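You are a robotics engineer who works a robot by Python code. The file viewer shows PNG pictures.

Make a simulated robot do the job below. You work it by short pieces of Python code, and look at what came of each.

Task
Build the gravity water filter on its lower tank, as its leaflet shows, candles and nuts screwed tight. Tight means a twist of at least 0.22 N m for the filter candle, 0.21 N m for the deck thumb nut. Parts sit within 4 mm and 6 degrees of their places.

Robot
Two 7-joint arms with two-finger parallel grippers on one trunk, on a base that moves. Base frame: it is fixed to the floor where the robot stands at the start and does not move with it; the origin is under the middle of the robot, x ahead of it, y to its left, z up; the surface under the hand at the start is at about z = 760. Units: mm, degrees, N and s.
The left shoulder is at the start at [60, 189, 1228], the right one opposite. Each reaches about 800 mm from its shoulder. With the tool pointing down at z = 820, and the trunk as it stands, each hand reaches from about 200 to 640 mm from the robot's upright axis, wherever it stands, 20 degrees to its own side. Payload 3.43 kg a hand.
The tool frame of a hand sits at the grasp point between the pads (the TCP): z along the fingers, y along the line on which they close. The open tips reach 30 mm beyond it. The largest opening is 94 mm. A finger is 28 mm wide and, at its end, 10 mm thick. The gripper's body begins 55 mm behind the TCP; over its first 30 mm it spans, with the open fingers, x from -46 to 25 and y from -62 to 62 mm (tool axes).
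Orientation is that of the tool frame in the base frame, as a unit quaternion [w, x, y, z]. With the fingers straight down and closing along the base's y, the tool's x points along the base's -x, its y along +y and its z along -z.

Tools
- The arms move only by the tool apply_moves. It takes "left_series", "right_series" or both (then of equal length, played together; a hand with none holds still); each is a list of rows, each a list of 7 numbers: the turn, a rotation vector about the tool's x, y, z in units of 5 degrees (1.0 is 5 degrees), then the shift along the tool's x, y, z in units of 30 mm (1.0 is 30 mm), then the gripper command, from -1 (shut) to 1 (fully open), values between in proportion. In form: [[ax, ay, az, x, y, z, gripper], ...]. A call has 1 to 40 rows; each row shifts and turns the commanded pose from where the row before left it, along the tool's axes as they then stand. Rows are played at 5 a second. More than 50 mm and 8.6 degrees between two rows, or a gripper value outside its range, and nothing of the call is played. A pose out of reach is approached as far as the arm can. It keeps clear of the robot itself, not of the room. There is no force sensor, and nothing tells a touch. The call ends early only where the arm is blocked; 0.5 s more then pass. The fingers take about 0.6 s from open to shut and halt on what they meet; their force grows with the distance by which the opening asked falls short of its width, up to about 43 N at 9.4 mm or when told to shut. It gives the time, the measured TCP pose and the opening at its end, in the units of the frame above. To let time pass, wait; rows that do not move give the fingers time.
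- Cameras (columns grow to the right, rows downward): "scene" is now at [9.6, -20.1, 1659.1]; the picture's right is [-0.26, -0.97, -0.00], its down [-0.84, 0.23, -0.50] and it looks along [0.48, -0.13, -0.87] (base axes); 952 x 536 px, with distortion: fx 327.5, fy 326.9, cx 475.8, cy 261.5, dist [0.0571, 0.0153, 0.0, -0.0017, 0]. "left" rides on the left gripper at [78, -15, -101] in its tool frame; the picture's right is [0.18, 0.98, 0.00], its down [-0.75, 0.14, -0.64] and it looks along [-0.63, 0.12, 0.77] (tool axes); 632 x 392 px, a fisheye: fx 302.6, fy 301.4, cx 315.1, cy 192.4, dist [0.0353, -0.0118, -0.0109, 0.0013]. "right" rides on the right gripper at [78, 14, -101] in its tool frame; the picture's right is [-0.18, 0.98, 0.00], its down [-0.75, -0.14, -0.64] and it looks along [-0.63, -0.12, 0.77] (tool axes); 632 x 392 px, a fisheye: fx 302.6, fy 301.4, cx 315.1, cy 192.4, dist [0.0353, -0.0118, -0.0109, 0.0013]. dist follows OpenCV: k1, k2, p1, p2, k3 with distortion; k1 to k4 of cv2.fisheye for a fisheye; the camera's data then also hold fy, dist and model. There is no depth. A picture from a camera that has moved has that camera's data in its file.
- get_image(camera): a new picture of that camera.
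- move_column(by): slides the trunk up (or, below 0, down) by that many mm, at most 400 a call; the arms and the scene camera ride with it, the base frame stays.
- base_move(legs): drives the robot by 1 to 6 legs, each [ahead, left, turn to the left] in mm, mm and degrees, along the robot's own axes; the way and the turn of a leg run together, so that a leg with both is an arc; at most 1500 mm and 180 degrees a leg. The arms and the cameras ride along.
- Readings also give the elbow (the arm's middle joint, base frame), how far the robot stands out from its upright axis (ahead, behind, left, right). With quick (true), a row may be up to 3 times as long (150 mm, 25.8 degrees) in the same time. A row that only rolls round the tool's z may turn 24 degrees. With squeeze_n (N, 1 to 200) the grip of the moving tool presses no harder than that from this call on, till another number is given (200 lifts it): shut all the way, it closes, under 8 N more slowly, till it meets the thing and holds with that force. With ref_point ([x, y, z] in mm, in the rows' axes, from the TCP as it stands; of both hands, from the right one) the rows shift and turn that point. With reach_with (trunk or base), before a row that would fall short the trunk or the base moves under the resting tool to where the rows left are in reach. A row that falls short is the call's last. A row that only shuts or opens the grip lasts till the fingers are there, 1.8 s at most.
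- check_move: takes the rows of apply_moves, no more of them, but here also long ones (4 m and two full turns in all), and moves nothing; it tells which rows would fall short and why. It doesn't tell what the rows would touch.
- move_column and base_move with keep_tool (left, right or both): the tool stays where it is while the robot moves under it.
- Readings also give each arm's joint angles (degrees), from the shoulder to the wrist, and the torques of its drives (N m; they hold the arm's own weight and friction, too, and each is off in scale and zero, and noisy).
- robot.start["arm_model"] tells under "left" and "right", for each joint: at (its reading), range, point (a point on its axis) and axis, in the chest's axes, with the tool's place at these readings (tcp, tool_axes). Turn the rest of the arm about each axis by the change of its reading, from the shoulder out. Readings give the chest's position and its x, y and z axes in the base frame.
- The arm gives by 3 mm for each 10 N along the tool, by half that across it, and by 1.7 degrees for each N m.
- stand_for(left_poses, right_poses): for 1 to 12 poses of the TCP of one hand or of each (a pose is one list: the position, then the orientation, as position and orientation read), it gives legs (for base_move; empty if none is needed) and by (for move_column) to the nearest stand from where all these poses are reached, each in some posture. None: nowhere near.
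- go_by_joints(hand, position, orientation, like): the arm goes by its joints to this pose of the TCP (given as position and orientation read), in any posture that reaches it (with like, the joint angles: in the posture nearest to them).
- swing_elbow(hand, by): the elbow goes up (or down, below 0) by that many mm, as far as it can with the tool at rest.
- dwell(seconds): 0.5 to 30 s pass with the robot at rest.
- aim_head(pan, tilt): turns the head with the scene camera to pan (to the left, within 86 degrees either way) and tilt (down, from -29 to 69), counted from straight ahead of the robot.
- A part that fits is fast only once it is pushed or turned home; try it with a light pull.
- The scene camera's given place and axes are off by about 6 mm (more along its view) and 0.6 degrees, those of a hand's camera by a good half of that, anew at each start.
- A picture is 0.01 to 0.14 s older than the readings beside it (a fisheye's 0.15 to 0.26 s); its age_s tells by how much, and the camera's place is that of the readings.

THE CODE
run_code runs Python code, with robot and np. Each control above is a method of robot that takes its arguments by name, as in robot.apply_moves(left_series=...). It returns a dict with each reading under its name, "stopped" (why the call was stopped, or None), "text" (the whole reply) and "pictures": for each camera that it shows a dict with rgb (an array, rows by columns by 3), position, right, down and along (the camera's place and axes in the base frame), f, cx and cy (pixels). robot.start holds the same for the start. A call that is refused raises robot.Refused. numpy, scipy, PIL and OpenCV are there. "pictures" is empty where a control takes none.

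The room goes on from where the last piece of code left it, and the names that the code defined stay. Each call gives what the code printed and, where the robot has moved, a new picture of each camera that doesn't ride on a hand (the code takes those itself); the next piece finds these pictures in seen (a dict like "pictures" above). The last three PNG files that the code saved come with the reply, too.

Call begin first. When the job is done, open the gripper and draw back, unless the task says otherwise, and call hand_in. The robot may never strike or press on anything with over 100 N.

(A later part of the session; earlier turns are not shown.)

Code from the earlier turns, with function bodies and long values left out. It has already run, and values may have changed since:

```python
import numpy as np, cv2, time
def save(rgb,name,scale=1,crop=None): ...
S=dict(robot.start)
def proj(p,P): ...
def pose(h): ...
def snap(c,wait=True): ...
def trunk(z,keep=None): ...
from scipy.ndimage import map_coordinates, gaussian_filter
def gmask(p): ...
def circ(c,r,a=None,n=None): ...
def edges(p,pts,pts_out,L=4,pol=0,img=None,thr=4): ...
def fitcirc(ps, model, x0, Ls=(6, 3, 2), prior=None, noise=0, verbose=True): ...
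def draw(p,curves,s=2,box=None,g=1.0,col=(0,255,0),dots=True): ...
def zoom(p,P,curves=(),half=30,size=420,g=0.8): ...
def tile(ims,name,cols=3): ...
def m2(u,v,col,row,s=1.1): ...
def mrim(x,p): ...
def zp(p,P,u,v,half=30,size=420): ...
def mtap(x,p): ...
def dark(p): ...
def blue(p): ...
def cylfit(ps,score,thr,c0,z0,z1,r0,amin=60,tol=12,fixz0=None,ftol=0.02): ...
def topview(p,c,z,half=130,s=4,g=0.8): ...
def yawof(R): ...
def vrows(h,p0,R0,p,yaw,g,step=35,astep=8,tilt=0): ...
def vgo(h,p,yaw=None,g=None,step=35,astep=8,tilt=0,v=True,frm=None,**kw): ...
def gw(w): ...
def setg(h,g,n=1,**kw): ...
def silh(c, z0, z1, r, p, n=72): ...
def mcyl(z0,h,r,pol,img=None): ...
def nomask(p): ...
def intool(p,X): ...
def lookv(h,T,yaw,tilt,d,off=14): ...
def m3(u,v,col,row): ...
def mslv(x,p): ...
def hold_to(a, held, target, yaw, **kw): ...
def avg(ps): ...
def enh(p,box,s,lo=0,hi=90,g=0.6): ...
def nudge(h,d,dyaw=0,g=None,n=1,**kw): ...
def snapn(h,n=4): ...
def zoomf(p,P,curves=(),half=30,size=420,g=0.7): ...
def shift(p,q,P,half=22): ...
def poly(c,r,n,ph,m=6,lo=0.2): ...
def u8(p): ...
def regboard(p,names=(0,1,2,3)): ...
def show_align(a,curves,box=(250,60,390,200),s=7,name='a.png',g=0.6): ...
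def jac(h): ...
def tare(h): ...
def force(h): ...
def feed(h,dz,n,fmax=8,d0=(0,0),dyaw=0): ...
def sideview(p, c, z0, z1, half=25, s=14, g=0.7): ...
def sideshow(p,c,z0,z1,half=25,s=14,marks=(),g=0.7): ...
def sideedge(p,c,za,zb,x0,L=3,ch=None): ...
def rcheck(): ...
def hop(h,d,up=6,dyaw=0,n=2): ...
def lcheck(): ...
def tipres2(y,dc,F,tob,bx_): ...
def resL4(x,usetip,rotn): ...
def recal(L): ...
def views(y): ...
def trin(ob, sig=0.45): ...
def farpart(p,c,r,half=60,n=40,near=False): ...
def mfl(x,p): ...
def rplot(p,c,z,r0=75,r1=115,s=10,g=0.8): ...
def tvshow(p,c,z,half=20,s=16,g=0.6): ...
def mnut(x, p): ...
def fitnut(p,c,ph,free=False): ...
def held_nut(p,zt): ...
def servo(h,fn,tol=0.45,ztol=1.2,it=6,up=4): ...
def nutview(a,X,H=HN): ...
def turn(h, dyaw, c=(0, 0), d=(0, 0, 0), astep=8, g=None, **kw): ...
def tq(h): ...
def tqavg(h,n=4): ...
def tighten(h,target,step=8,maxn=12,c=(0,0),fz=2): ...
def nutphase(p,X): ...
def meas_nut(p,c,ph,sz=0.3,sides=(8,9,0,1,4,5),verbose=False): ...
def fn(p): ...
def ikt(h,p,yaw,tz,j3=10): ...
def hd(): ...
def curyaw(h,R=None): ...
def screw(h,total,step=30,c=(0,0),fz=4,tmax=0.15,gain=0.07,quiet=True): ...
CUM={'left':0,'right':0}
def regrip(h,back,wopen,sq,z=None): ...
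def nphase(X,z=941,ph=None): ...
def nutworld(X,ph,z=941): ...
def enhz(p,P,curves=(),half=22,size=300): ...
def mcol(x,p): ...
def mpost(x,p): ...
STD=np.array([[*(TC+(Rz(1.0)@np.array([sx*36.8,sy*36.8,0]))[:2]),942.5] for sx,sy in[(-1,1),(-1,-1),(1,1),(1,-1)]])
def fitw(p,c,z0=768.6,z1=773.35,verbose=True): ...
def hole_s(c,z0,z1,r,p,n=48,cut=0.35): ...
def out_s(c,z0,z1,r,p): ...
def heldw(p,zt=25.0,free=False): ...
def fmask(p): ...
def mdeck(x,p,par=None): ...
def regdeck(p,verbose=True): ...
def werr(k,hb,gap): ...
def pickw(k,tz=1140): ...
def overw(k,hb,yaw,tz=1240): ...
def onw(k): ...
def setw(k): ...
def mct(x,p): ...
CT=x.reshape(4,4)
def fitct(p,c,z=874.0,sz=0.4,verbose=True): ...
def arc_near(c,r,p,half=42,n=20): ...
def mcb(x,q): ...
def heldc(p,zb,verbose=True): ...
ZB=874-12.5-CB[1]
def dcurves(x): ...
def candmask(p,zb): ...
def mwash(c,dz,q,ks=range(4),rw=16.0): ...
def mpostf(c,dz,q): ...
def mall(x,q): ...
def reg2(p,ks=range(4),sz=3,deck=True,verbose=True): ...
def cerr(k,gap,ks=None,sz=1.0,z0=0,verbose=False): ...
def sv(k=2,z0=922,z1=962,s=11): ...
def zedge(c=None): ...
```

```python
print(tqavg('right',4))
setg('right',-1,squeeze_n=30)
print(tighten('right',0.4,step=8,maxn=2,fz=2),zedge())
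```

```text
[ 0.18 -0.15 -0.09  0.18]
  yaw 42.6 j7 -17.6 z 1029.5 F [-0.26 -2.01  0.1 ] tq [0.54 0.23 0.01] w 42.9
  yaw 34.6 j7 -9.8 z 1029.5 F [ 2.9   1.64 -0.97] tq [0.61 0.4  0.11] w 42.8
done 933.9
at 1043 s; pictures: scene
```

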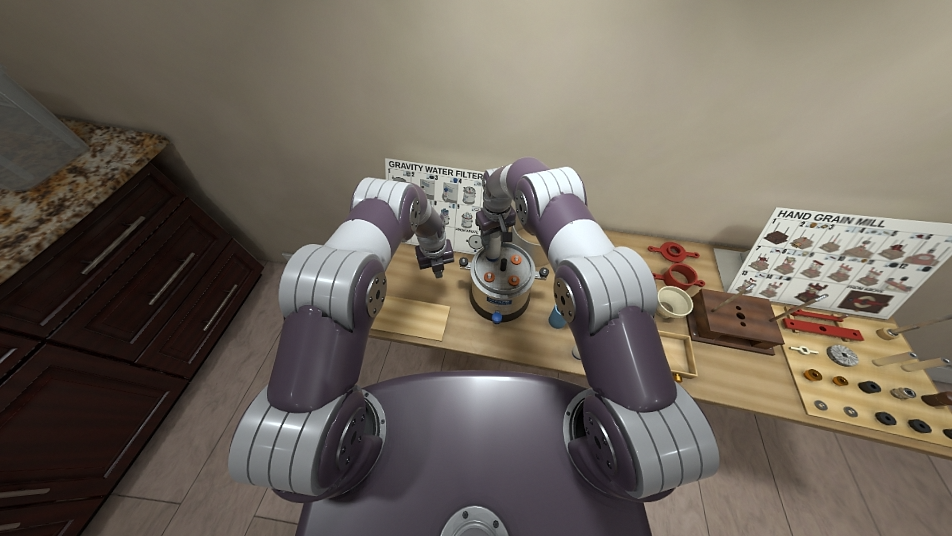

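```python
def toptex(p,ztop):
    P,R=p['est']; x=fitct(nomask(p),P,ztop,verbose=False) if False else None
    c=P+R@np.array([0,0,P[2]-ztop]); 
    tv=topview(dict(p,rgb=p['rgb'].astype(np.float32)),c,c[2],20,8,1) if False else None
    xs=np.arange(320)/8-20; Y,X=np.meshgrid(-xs,-xs)
    Pn=np.c_[X.ravel()+c[0],Y.ravel()+c[1],np.full(X.size,c[2])]
    uv=proj(p,Pn).reshape(X.shape+(2,)).astype(np.float32)
    im=cv2.remap(p['rgb'].astype(np.float32).mean(2),uv[...,0],uv[...,1],cv2.INTER_CUBIC)
    m=(np.hypot(X,Y)<15.5).astype(float); l=np.log(im+1)
    hp=gaussian_filter(l*m,3)/(gaussian_filter(m,3)+1e-6)-gaussian_filter(l*m,14)/(gaussian_filter(m,14)+1e-6)
    return hp*m
def texrot(a,b,rng=np.arange(-45,46,1.0)):
    m=np.zeros_like(a); cv2.circle(m,(160,160),105,1,-1); best=[]
    for t in rng:
        ar=cv2.warpAffine(a,cv2.getRotationMatrix2D((160,160),t,1),(320,320))
        r=cv2.matchTemplate(b[30:290,30:290].astype(np.float32),(ar*m)[50:270,50:270].astype(np.float32),cv2.TM_CCORR_NORMED); best.append(r.max())
    best=np.array(best); return rng[best.argmax()],best.max().round(2),best[::5].round(2)
setg('right',-1,squeeze_n=20)
ta=snapn('right',8); zt=ta['est'][0][2]+12.5
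turn('right',-24); print(tqavg('right',3))
tb=snapn('right',8)
A_,B_=toptex(ta,zt),toptex(tb,zt); print(texrot(A_,B_))
save(np.hstack([np.clip(128+v*6000,0,255) for v in(A_,B_)]),'a.png',2)
```

```text
[ 0.09  0.24 -0.01]
(np.float64(45.0), np.float32(0.17), array([0.07, 0.09, 0.1 , 0.13, 0.15, 0.11, 0.1 , 0.09, 0.09, 0.07, 0.08, 0.09, 0.07, 0.06, 0.09, 0.13, 0.16, 0.17, 0.17], dtype=float32))
at 1047 s; pictures: scene, a.png
```

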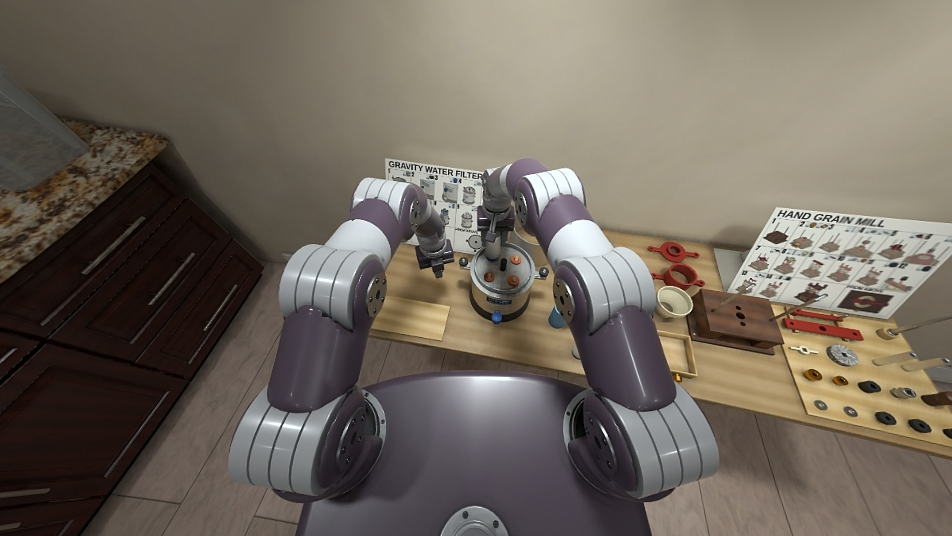

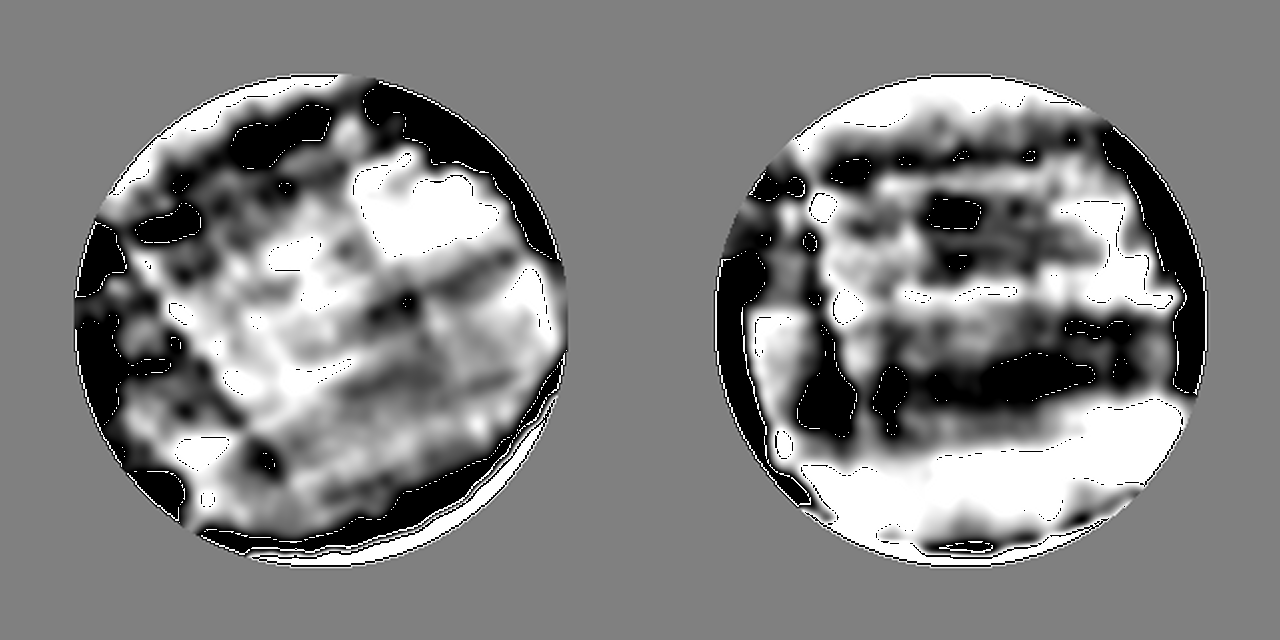

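```python
def peaks(h,n=4,step=6,sq=30):
    setg(h,-1,squeeze_n=sq); v=[]
    for i in range(n):
        turn(h,-step); v.append(tq(h))
    print('peaks',np.array(v),'mean',np.mean(v).round(2),'z',pose(h)[0][2],'j7',S[h+'_joint angles'][6]); return np.mean(v)
peaks('right',5)
setg('right',gw(56),squeeze_n=200); print(tqavg('right',3),zedge())
save(sv(z0=915,z1=965),'a.png')
```

```text
peaks [0.64 0.74 0.44 0.54 0.32] mean 0.54 z 1029.1 j7 44.0
[ 0.01 -0.03 -0.02] 934.4
at 1053 s; pictures: scene, a.png
```

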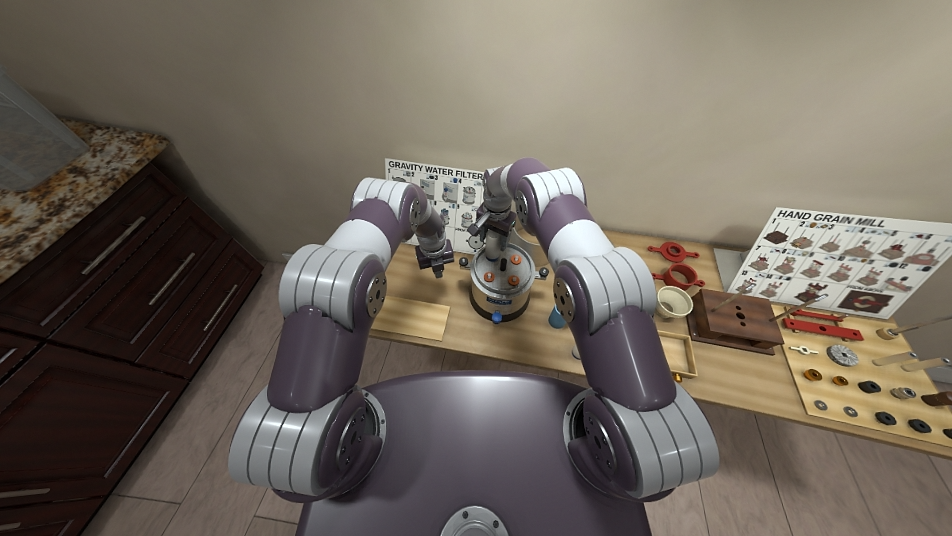

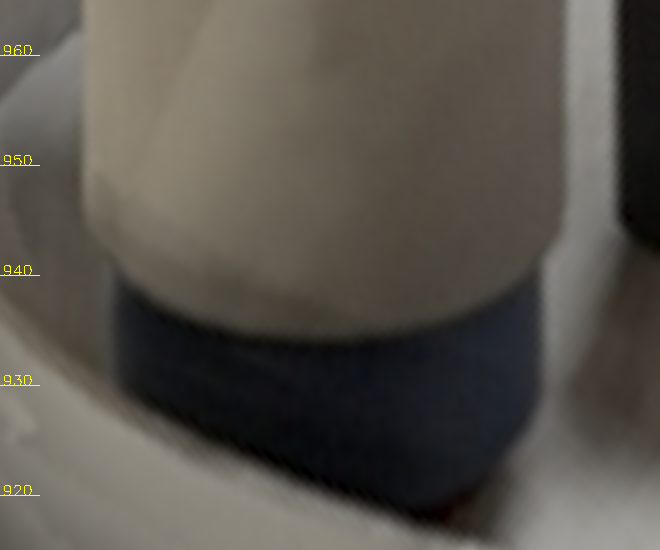

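```python
def liftoff():
    nudge('right',[0,0,1093-pose('right')[0][2]],n=3)
    return snapn('right',2)
def tocandle(k,yaw=0,wo=60):
    vgo('right',[470,-150,1110],yaw,g=gw(wo),v=False)
    vgo('right',[*CT[k,:2],1150],yaw,v=False)
    trunk(1120,keep='left')
    P=pose('right')[0]; vgo('right',[*CT[k,:2],912],yaw,v=False)
    p=snapn('right',2); x=fitct(p,CT[k]); print(p['est'][0])
    assert np.linalg.norm(x[:2]-CT[k,:2])<2.5
    vgo('right',[*x[:2],862],yaw,frm=p['est'])
    def f(p):
        x=fitct(p,CT[k],verbose=False); x2=fitct(nomask(p),CT[k],verbose=False); return np.r_[x[:2],x[2]-12]-p['est'][0]
    p,e=servo('right',f,tol=0.6,it=3,up=5)
    return p
pz=liftoff(); x=reg2(pz,[0,1,3]); print(fitct(pz,STD[2],1043,sz=3))
im0=draw(u8(pz),dcurves(x),2,(120,0,540,260),0.8)
p=tocandle(3)
tile([im0,draw(u8(p),[],2,(120,0,540,260),0.8)],'a.png',2)
```

```text
fit [534.23   7.92  -0.99] n 298 med px 0.4 inl 0.76
fit [ 570.3    45.63 1046.85] n 54 med px 0.12 inl 1.0
[ 570.3    45.63 1046.85]
trunk 1126.6 None [485.5  194.08 951.1 ] [ 401.42 -416.51  927.9 ]
fit [ 402.45 -414.78  871.24] n 50 med px 0.31 inl 0.9
[ 403.43 -414.07  912.64]
right at [ 404.53 -415.1   860.5 ] err [ 2.08 -0.32 -1.5 ] [-0.23 -0.04 -0.09] w 60.2 j [47.1, 27.8, 38.8, 85.5, -0.3, 27.7, -36.9]
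   servo err [-0.99 -0.68 -0.4 ]
   servo err [ 0.53 -0.05 -0.86]
at 1069 s; pictures: scene, a.png
```

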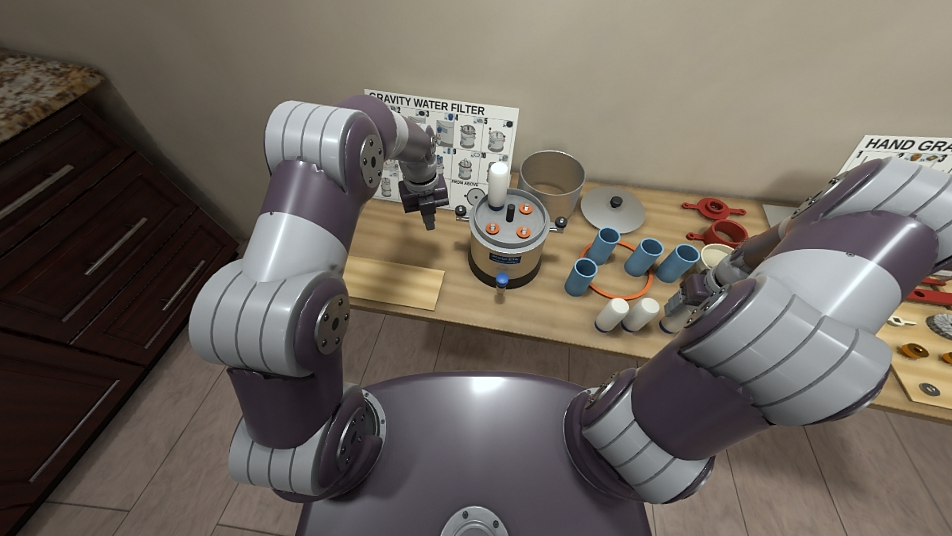

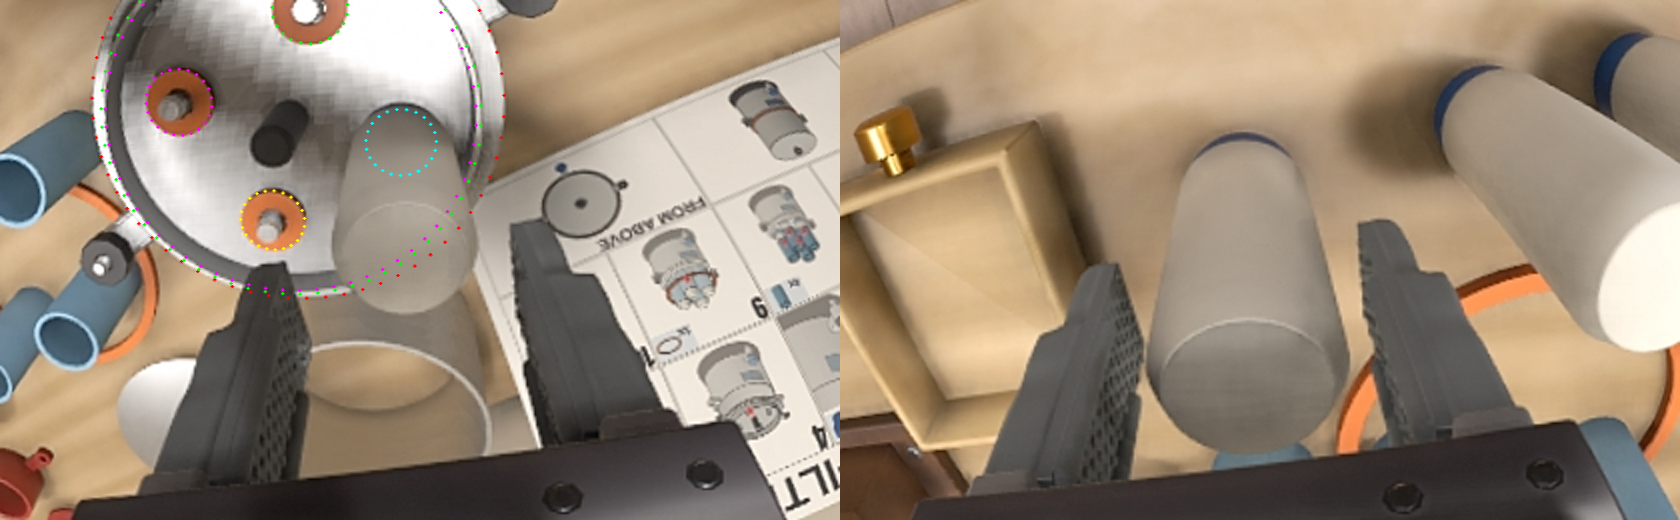

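```python
PLACED=[2]
def candmask(p,zb=None,rp=24,ztop=1044):
    m=gmask(p).copy(); P,R=p['est']
    if zb is not None:
        pts=np.vstack([P+(circ([0,0,z],24)@R.T) for z in(-13,zb+1)]); cv2.fillConvexPoly(m,cv2.convexHull(np.round(proj(p,pts)).astype(np.int32)),1)
    for k in PLACED:
        pts=np.vstack([circ([*STD[k,:2],z],rp) for z in np.linspace(926,ztop,5)]); cv2.fillConvexPoly(m,cv2.convexHull(np.round(proj(p,pts)).astype(np.int32)),1)
    q=dict(p); q['mask']=m; return q
def gripc():
    global ZB
    tare('right'); w=setg('right',-1,squeeze_n=30); p0=snapn('right',2); print('w',w,force('right'),p0['est'][0])
    assert 42<w<45.5
    nudge('right',[0,0,20],n=2); p1=snapn('right',2)
    a=np.linspace(0,6.28,60); P=p1['est'][0]
    # depth of grip from the top face, assuming it is on the axis
    xx=fitcirc([nomask(p1)],lambda x,q:[(circ([x[0],x[1],x[2]],18.23,a),circ([x[0],x[1],x[2]],19.23,a),0)],[P[0],P[1],P[2]+12.3],(2.5,1.5),prior=lambda x:[(x[2]-P[2]-12.3)/1.0])
    print('top in tool',intool(p1,xx))
    ZB=100.6; hc=heldc(p1,ZB); print('bottom',hc); return hc
def overc(k,hc,yaw):
    trunk(1340,keep='left')
    P=pose('right')[0]; assert P[2]>1085
    vgo('right',[470,-150,1093],60,v=False)
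    vgo('right',[*STD[k,:2],1090],yaw)
    pa=snapn('right',2); hold_to(pa,hc,[*STD[k,:2]+[0,0.4],950],yaw)
    f=cerr(k,3,ks=[i for i in range(4) if i!=k and i not in PLACED],sz=0.7,verbose=True)
    p=snapn('right',2); e=f(p); print(e); nudge('right',e,n=2)
    p,e=servo('right',f,tol=0.45,it=5)
    return p,f
hc=gripc()
p,f=overc(3,hc,177)
pl=snapn('left',2); c2=STD[3,:2]
tile([draw(u8(p),dcurves(f.x),1.9,(110,0,540,260),0.8)[:490,:810],sideshow(pl,c2,925,960,30,14,(-22,-16,-6,6,16,22))[:490,:810]],'a.png',2)
```

```text
w 43.3 [0.1  1.53 0.92] [ 402.8  -415.24  860.66]
fit [ 404.56 -415.35  894.71] n 60 med px 0.18 inl 0.92
top in tool [ -0.86  -0.29 -12.95]
fit [ 403.6  -414.93] n 47 med px 0.19 inl 0.96
bottom [ -0.17   0.15 100.6 ]
trunk 1323.5 None [485.45 193.63 949.9 ] [ 403.23 -415.92 1101.3 ]
right at [ 569.54  -29.34 1088.8 ] err [-1.59 -0.29 -1.2 ] [ 0.23  0.04 -0.01] w 43.6 j [-7.2, 47.6, 20.2, 65.9, 0.3, 46.0, -160.2]
right at [ 571.99  -27.33 1050.2 ] err [ 0.67  1.18 -0.4 ] [-0.23 -0.04 -0.01] w 43.6 j [-7.4, 52.7, 21.0, 63.1, -0.4, 43.0, -159.5]
fit [533.99   7.72   0.  ] n 140 med px 0.22 inl 0.86
[-0.76  0.43 -4.  ]
fit [534.73   7.86   0.08] n 144 med px 0.23 inl 0.87
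   servo err [-0.13 -0.21 -0.64]
at 1090 s; pictures: scene, a.png
```

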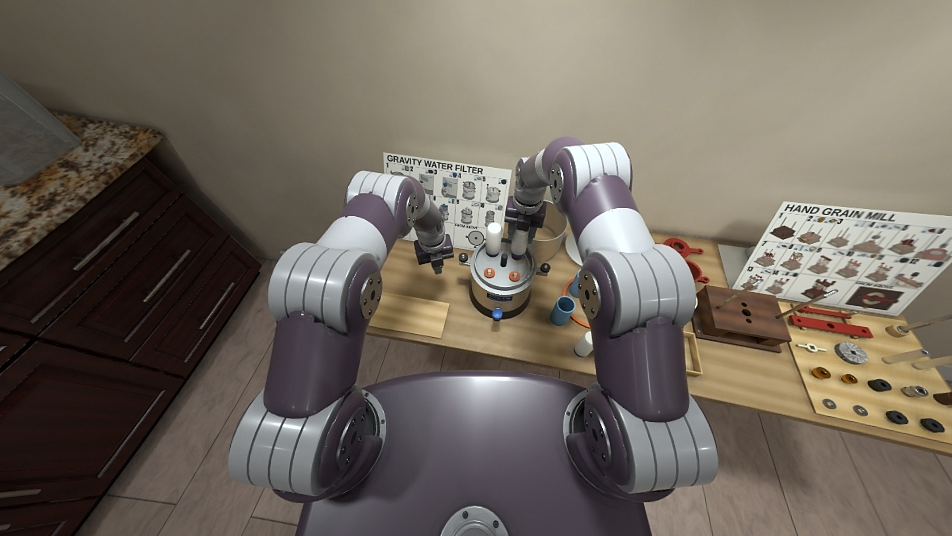

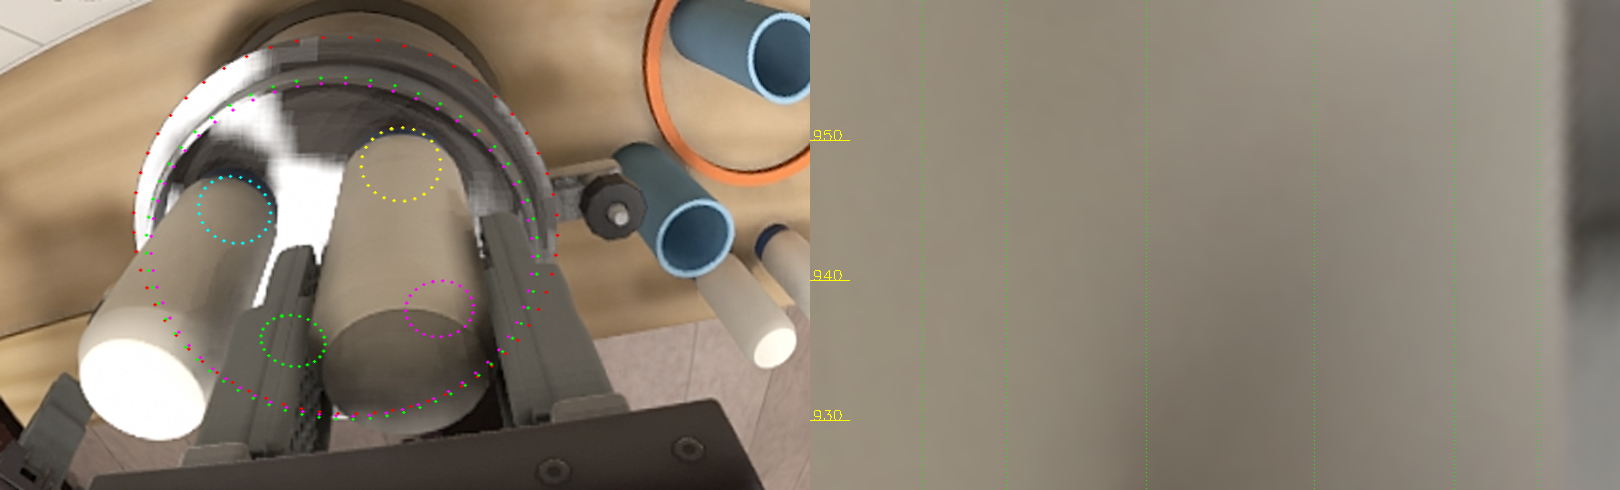

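```python
tare('right'); feed('right',1.6,10,fmax=3)
p=snapn('right',2); print(f(p),p['est'][0])
```

```text
[ 571.56  -28.46 1044.4 ] F [-0.24 -0.03  0.14]
   [ 571.71  -28.3  1041.8 ] F [-0.33 -0.05  0.31]
   [ 571.25  -29.33 1041.6 ] F [-0.21  0.08  0.12]
   [ 570.53  -28.   1038.9 ] F [-0.44 -0.18  0.45]
   [ 570.97  -28.58 1037.2 ] F [-1.68 -0.99 -0.4 ]
   [ 570.97  -28.58 1037.2 ] F [-0.36 -2.12  0.44]
   [ 570.97  -28.58 1037.2 ] F [-2.3  -3.21  5.98]
fit [533.9    7.25  -0.11] n 138 med px 0.22 inl 0.86
[0.18 0.06 8.58] [ 571.22  -28.89 1037.52]
at 1095 s; pictures: scene
```

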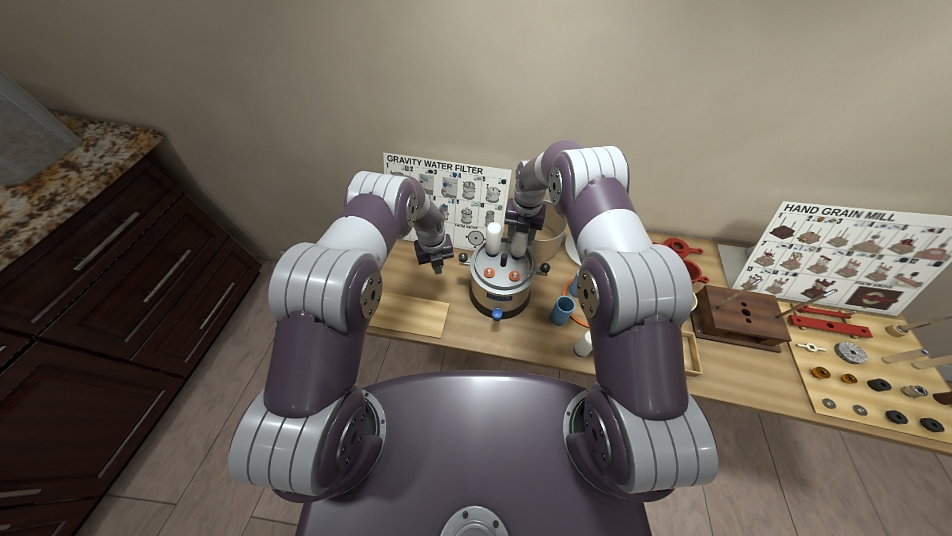

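```python
def firstturn(hc):
    CUM['right']=0
    print(screw('right',330,step=33,c=hc[:2],fz=4,tmax=0.2))
    z0=pose('right')[0][2]; tot=0
    for i in range(5):
        nudge('right',[0,0,1.5],n=2); tot+=1.5; F=force('right'); print(F,pose('right')[0])
        if F[2]<-5: break
    nudge('right',[0,0,np.clip(F[2]*0.33,-tot,0)],n=2); print(force('right'))
    return F[2]<-5
print(firstturn(hc))
```

```text
cum 33..325 z 1037.1..1036.1 maxF [5.14 3.41 5.29] w 43.7 43.7 end
   tq [0.05 0.05 0.04 0.05 0.01 0.06 0.05 0.03 0.02 0.04]
end
[-2.41 -0.12 -0.3 ] [ 572.85  -30.43 1036.1 ]
[-2.89  0.37 -3.39] [ 572.89  -30.52 1036.1 ]
[-3.77  0.14 -4.76] [ 572.89  -30.52 1036.1 ]
[ -0.47   1.33 -12.54] [ 572.89  -30.52 1036.1 ]
[-5.09 -1.44 -3.41]
True
at 1110 s; pictures: scene
```

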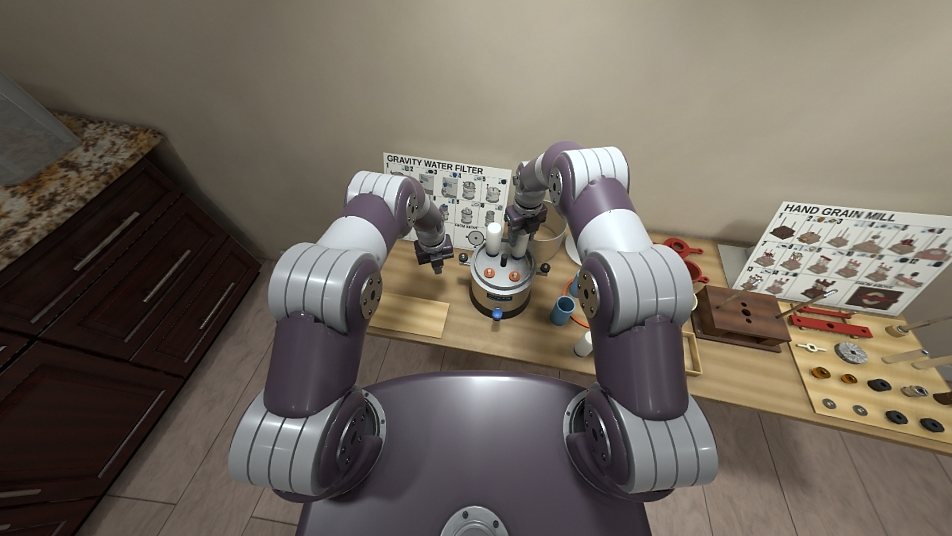

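```python
def regripc(k,sq=28):
    h='right'; F=force(h); nudge(h,[F[0]*.08,F[1]*.08,np.clip(F[2]*0.25,-1,2)])
    z=pose(h)[0][2]
    setg(h,gw(55),squeeze_n=200)
    turn(h,S[h+'_joint angles'][6]+161,astep=20)
    p=snapn(h,2); e=np.r_[STD[k,:2]+[0.3,0.4]-p['est'][0][:2],0]
    if np.hypot(*e[:2])>0.9: hop(h,e*0.9,up=4)
    tare(h); w=setg(h,-1,squeeze_n=sq); print('regrip e',e,'w',w,pose(h)[0],'F',force(h),'z was',z)
def rundown(k,n=2):
    for i in range(n):
        regripc(k); res=screw('right',330,step=33,fz=3,tmax=0.3); print(res)
        if res!='end': return res
    return res
print(rundown(3))
```

```text
regrip e [-0.66  0.46  0.  ] w 43.2 [ 571.16  -27.97 1034.5 ] F [-1.11 -0.02  0.14] z was 1036.1
 cum 358..651 z 1034.3..1032.2 maxF [3.   2.63 3.65] w 42.9 42.9 end
   tq [-0.01  0.02  0.04  0.    0.04  0.04  0.04  0.    0.02 -0.01]
end
regrip e [-0.35 -0.01  0.  ] w 43.7 [ 570.49  -29.3  1033.1 ] F [-1.76 -0.01  1.48] z was 1032.2
 cum 684..977 z 1033.0..1031.4 maxF [6.37 3.39 5.65] w 43.7 43.7 end
   tq [ 0.   -0.03  0.04 -0.18  0.16 -0.24  0.   -0.06  0.04  0.05]
end
end
at 1148 s; pictures: scene
```

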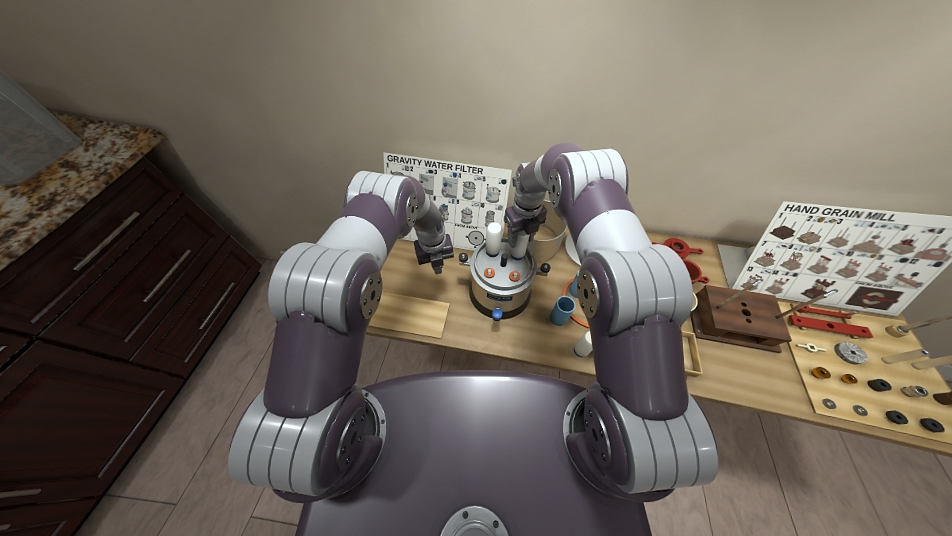

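```python
def finishc(k,sq=30):
    h='right'; regripc(k,sq); v=[]; zs=[]
    while S[h+'_joint angles'][6]<158:
        F=force(h); d=np.r_[np.clip(F[:2]*0.03,-.2,.2),np.clip((F[2]-2)*0.08,-.4,.4)]
        st=12 if (len(v)<2 or np.mean(v[-2:])<0.25) else 6
        turn(h,-st,(0,0),d); CUM[h]+=st; v.append(tq(h)); zs.append(pose(h)[0][2])
        if len(v)>=5 and np.mean(v[-5:])>0.45: break
    print('tq',np.array(v),'\nz',np.array(zs),'cum',CUM[h],'w',S[h+'_gripper_width'],'F',force(h))
    return np.mean(v[-5:])
print(finishc(3))
```

```text
regrip e [-1.46 -0.5   0.  ] w 43.2 [ 570.43  -29.43 1032.  ] F [ 0.2   0.69 -1.25] z was 1031.4
tq [-0.14  0.06  0.05 -0.03  0.03  0.11  0.01  0.26 -0.03  0.47  0.61  0.66  0.67] 
z [1032.  1031.9 1032.1 1032.  1031.9 1032.3 1032.2 1032.2 1032.2 1032.1 1032.1 1032.1 1031.4] cum 1121.0 w 43.1 F [ 4.   -1.66  1.96]
0.476
at 1165 s; pictures: scene
```

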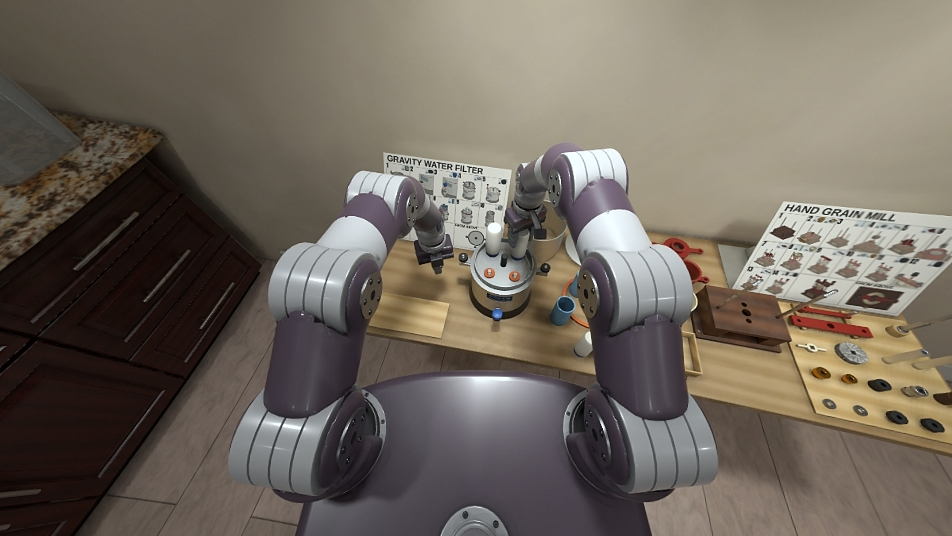

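```python
setg('right',gw(56),squeeze_n=200)
pz=liftoff(); PLACED=[2,3]; x=reg2(candmask(pz),[0,1]); print(fitct(pz,STD[2],1044,sz=3),fitct(pz,STD[3],1044,sz=3))
im0=draw(u8(pz),dcurves(x),2,(120,0,540,260),0.8)
p=tocandle(1,-79)
tile([im0,draw(u8(p),[],2,(120,0,540,260),0.8)],'a.png',2)
```

```text
fit [534.27   7.35  -0.02] n 207 med px 0.45 inl 0.72
fit [ 571.     47.33 1044.3 ] n 18 med px 0.11 inl 1.0
fit [ 573.89  -27.45 1040.11] n 45 med px 0.35 inl 0.91
[ 571.     47.33 1044.3 ] [ 573.89  -27.45 1040.11]
trunk 1127.0 None [486.28 194.27 950.6 ] [ 376.14 -256.87  945.6 ]
fit [ 376.1  -259.99  875.21] n 61 med px 0.16 inl 0.98
[ 376.78 -260.53  913.93]
right at [ 377.58 -259.52  861.  ] err [ 1.48  0.47 -1.  ] [-0.11 -0.2   0.02] w 60.1 j [26.0, 13.3, 48.5, 103.6, -0.3, 14.4, 63.1]
   servo err [-1.24 -2.44 -0.24]
   servo err [-0.8   0.83  0.64]
   servo err [ 0.94 -0.26 -2.39]
at 1184 s; pictures: scene, a.png
```

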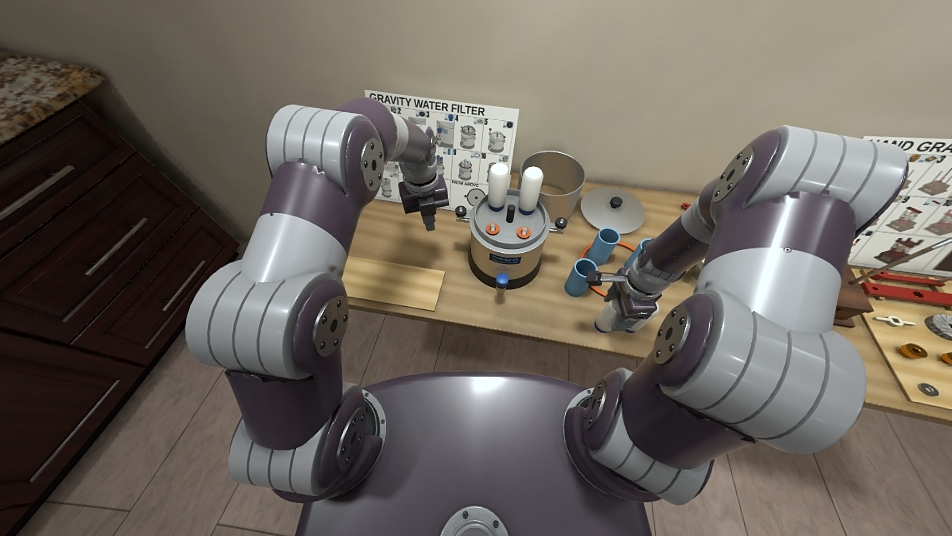

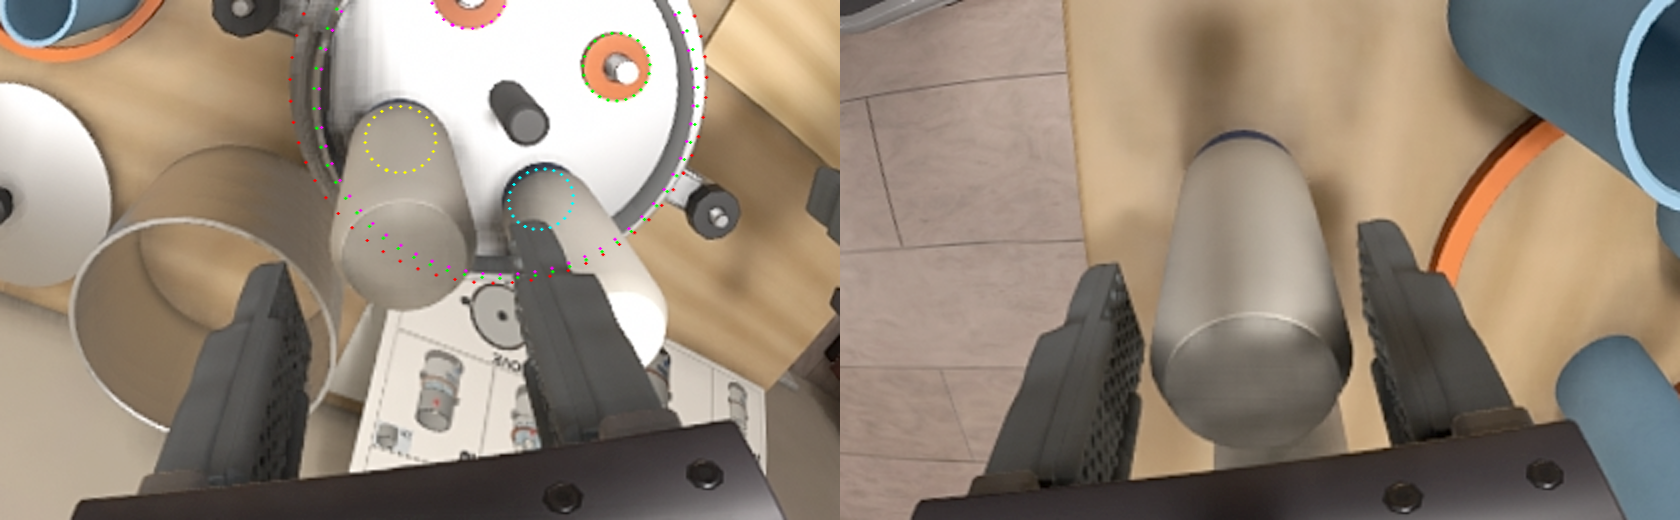

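```python
nudge('right',[0.6,-0.2,-1.8],n=2)
hc=gripc()
p,f=overc(0,hc,20)
pl=snapn('left',2); c2=STD[0,:2]
tile([draw(u8(p),dcurves(f.x),1.9,(110,0,540,260),0.8)[:490,:810],sideshow(pl,c2,925,960,30,14,(-22,-16,-6,6,16,22))[:490,:810]],'a.png',2)
```

```text
w 43.3 [ 0.42  1.22 -0.57] [ 376.35 -261.27  861.19]
fit [ 375.72 -261.82  893.54] n 55 med px 0.19 inl 0.93
top in tool [ -0.48  -0.35 -12.93]
fit [ 375.58 -260.95] n 45 med px 0.29 inl 0.98
bottom [  0.49   0.06 100.6 ]
trunk 1319.8 None [485.51 193.76 949.6 ] [ 376.1  -260.41 1093.9 ]
right at [ 494.97   45.5  1090.  ] err [-1.29  2.25  0.  ] [-0.15  0.07  0.2 ] w 43.3 j [-19.1, 38.7, 25.5, 75.9, -0.3, 39.7, 8.9]
right at [ 496.84   42.58 1049.4 ] err [ 0.1  -1.18 -1.2 ] [ 0.29 -0.13 -0.15] w 43.3 j [-18.5, 43.4, 27.0, 73.8, 0.2, 35.3, 8.4]
fit [534.25   6.93  -1.15] n 223 med px 0.32 inl 0.82
[ 0.09  0.23 -4.01]
fit [534.18   6.85  -1.4 ] n 223 med px 0.37 inl 0.83
   servo err [ 0.14 -0.16  0.18]
at 1204 s; pictures: scene, a.png
```

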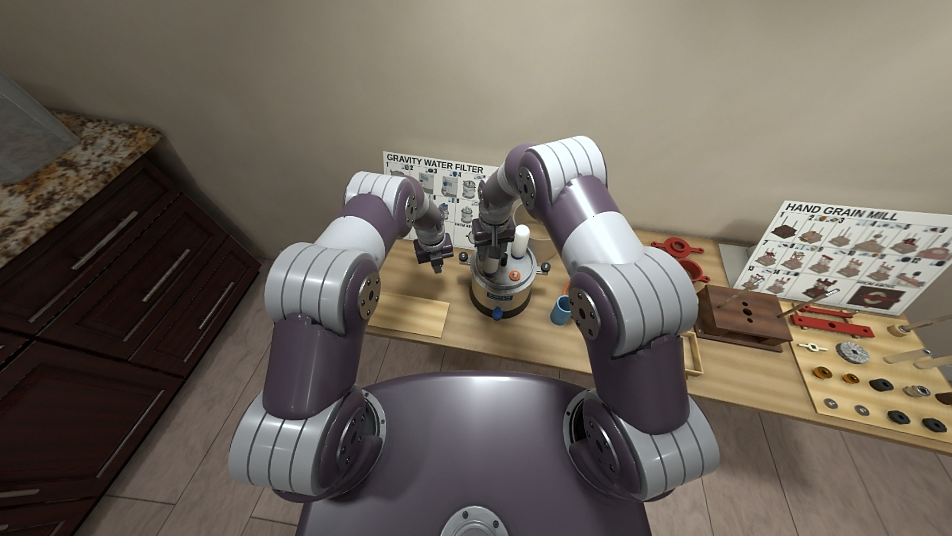

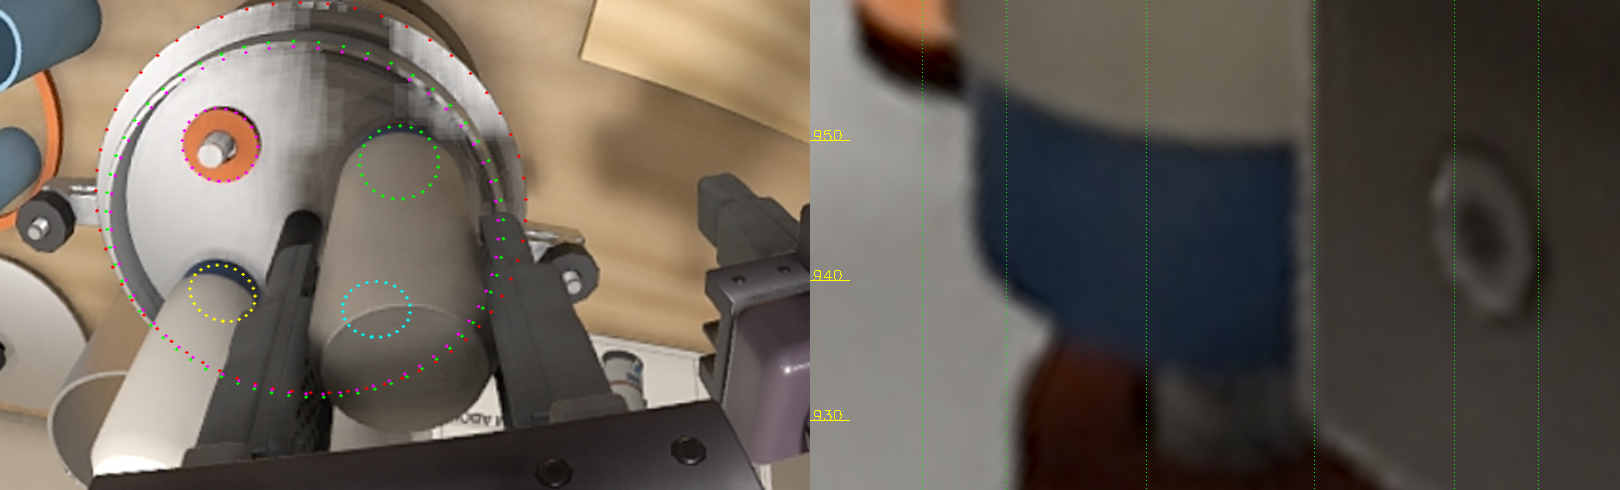

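```python
vgo('left',[440,300,1000],-155,v=False)
vgo('left',[350,380,1210],0)
tare('right'); feed('right',1.6,10,fmax=3)
p=snapn('right',2); print(f(p),p['est'][0])
```

```text
left at [ 351.36  380.27 1207.8 ] err [ 1.36  0.27 -2.2 ] [-0.04  0.23  0.49] w 0.2 j [19.6, 7.9, 32.4, 93.1, -0.2, 46.8, -28.8]
   [ 497.46   44.32 1045.1 ] F [-0.4  -0.13  0.86]
   [ 497.74   44.42 1043.3 ] F [ 0.04 -0.31 -0.39]
   [ 497.5    44.76 1041.6 ] F [-0.14 -0.12  0.02]
   [ 496.98   43.6  1041.2 ] F [ 0.24  0.08 -0.71]
   [ 498.63   44.34 1037.9 ] F [-0.07 -0.05  0.06]
   [ 497.13   43.23 1037.3 ] F [-1.06 -1.45  1.82]
   [ 497.13   43.23 1037.3 ] F [0.04 0.37 5.16]
fit [534.3    7.04  -0.68] n 219 med px 0.32 inl 0.9
[-0.31 -0.23  8.61] [ 497.54   43.65 1037.49]
at 1215 s; pictures: scene
```

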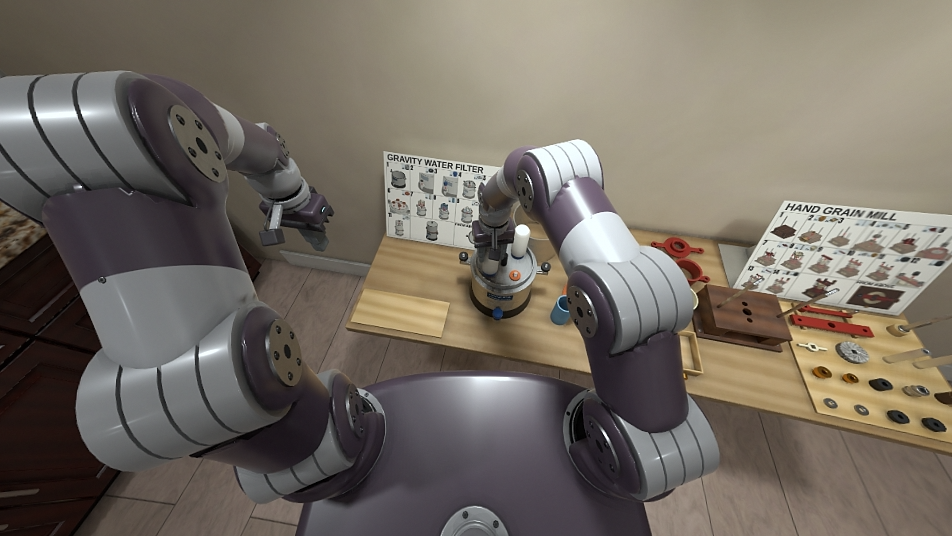

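```python
def windback(hc):
    nudge('right',[0,0,2.5],n=2); turn('right',S['right_joint angles'][6]+160,c=hc[:2],astep=10); print(force('right'),pose('right')[0])
    nudge('right',[0,0,1.5],n=2); tare('right'); feed('right',1.2,6,fmax=3)
windback(hc)
assert pose('right')[0][2]<1039.5
print(firstturn(hc))
```

```text
[-2.2  -1.7   2.39] [ 495.86   43.17 1037.2 ]
   [ 495.96   43.21 1037.2 ] F [ 0.46 -0.4   1.81]
   [ 495.96   43.21 1037.2 ] F [ 0.34 -0.65  4.02]
 cum 33..325 z 1037.0..1036.6 maxF [1.54 2.56 5.35] w 43.6 43.6 end
   tq [-0.02  0.02  0.01  0.04  0.02  0.04 -0.01  0.02 -0.01  0.04]
end
[ 0.86  0.73 -0.28] [ 495.43   42.9  1036.6 ]
[ 1.44  1.66 -7.04] [ 495.43   42.9  1036.6 ]
[-1.21  3.58 -1.39]
True
at 1236 s; pictures: scene
```

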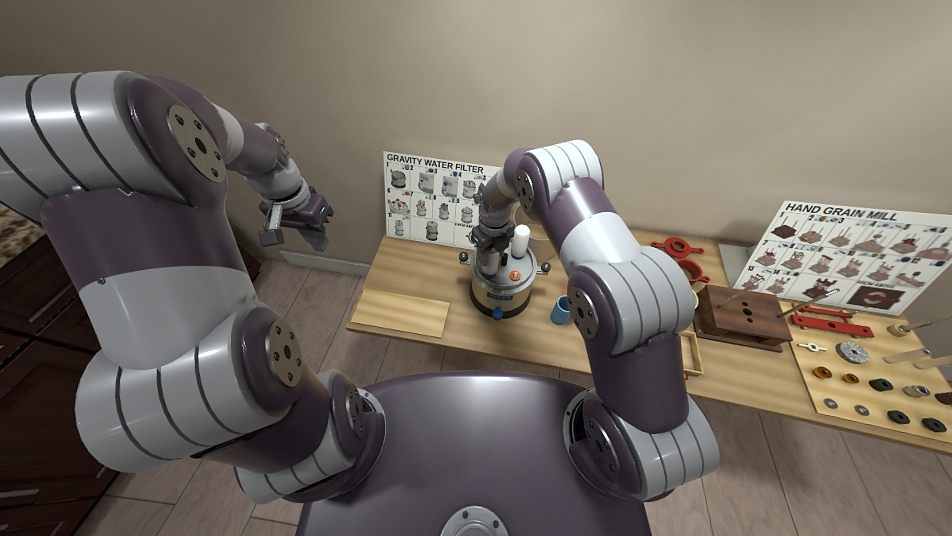

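```python
res=rundown(0)
if res=='end': print(finishc(0))
```

```text
regrip e [-0.04  1.02  0.  ] w 43.0 [ 495.45   42.58 1037.2 ] F [ 2.68 -2.23 -0.06] z was 1036.6
 cum 358..651 z 1037.0..1034.0 maxF [1.27 2.77 4.16] w 43.0 43.0 end
   tq [ 0.03  0.03  0.04 -0.01  0.    0.    0.04 -0.05  0.03 -0.15]
end
regrip e [-0.17  0.32  0.  ] w 43.6 [ 496.6    43.77 1034.3 ] F [ 0.84  0.36 -1.64] z was 1034.0
 cum 684..978 z 1034.1..1033.3 maxF [3.27 1.91 5.12] w 43.6 43.6 end
   tq [ 0.08  0.04 -0.11 -0.14  0.02 -0.07  0.   -0.12 -0.08 -0.12]
end
regrip e [-0.14  0.02  0.  ] w 43.4 [ 496.02   43.33 1033.3 ] F [ 1.   -0.25 -1.32] z was 1033.3
tq [-0.11  0.05 -0.09  0.07 -0.18  0.04  0.16 -0.02  0.32  0.43  0.49  0.41  0.49  0.56] 
z [1033.3 1033.3 1033.2 1033.1 1033.  1033.  1032.9 1034.4 1034.3 1034.3 1034.3 1034.2 1034.2 1034.2] cum 1121.6000000000001 w 43.3 F [ 1.19 -2.55  3.95]
0.476
at 1292 s; pictures: scene
```

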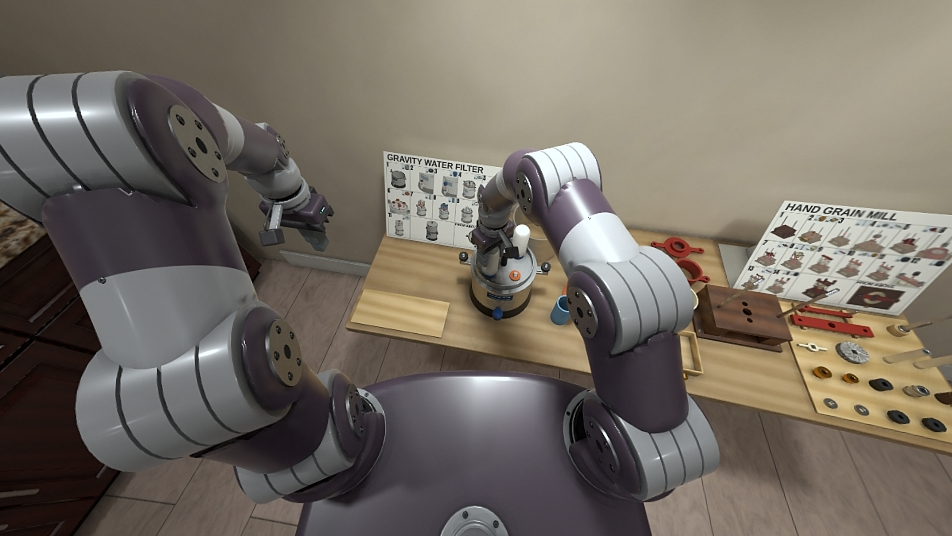

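```python
setg('right',gw(56),squeeze_n=200)
pz=liftoff(); PLACED=[2,3,0]
_trunk=trunk
def trunk(z,keep=None): return _trunk(z,None if KEEPOFF else keep)
KEEPOFF=True
im0=draw(u8(pz),[],2,(120,0,540,260),0.8)
p=tocandle(2,0)
tile([im0,draw(u8(p),[],2,(120,0,540,260),0.8)],'a.png',2)
```

```text
trunk 1120.5 None [ 351.88  378.65 1010.2 ] [ 389.02 -324.76  952.2 ]
fit [ 390.   -323.69  870.93] n 46 med px 0.25 inl 0.91
[ 389.37 -323.76  911.94]
right at [ 389.71 -321.81  861.8 ] err [-0.29  1.87 -0.2 ] [-0.09 -0.13  0.27] w 60.2 j [36.1, 21.2, 40.6, 100.0, 0.2, 17.9, -26.7]
   servo err [-0.68 -1.26 -1.98]
   servo err [0.5  0.49 0.46]
   servo err [-0.73 -0.12 -0.27]
at 1307 s; pictures: scene, a.png
```

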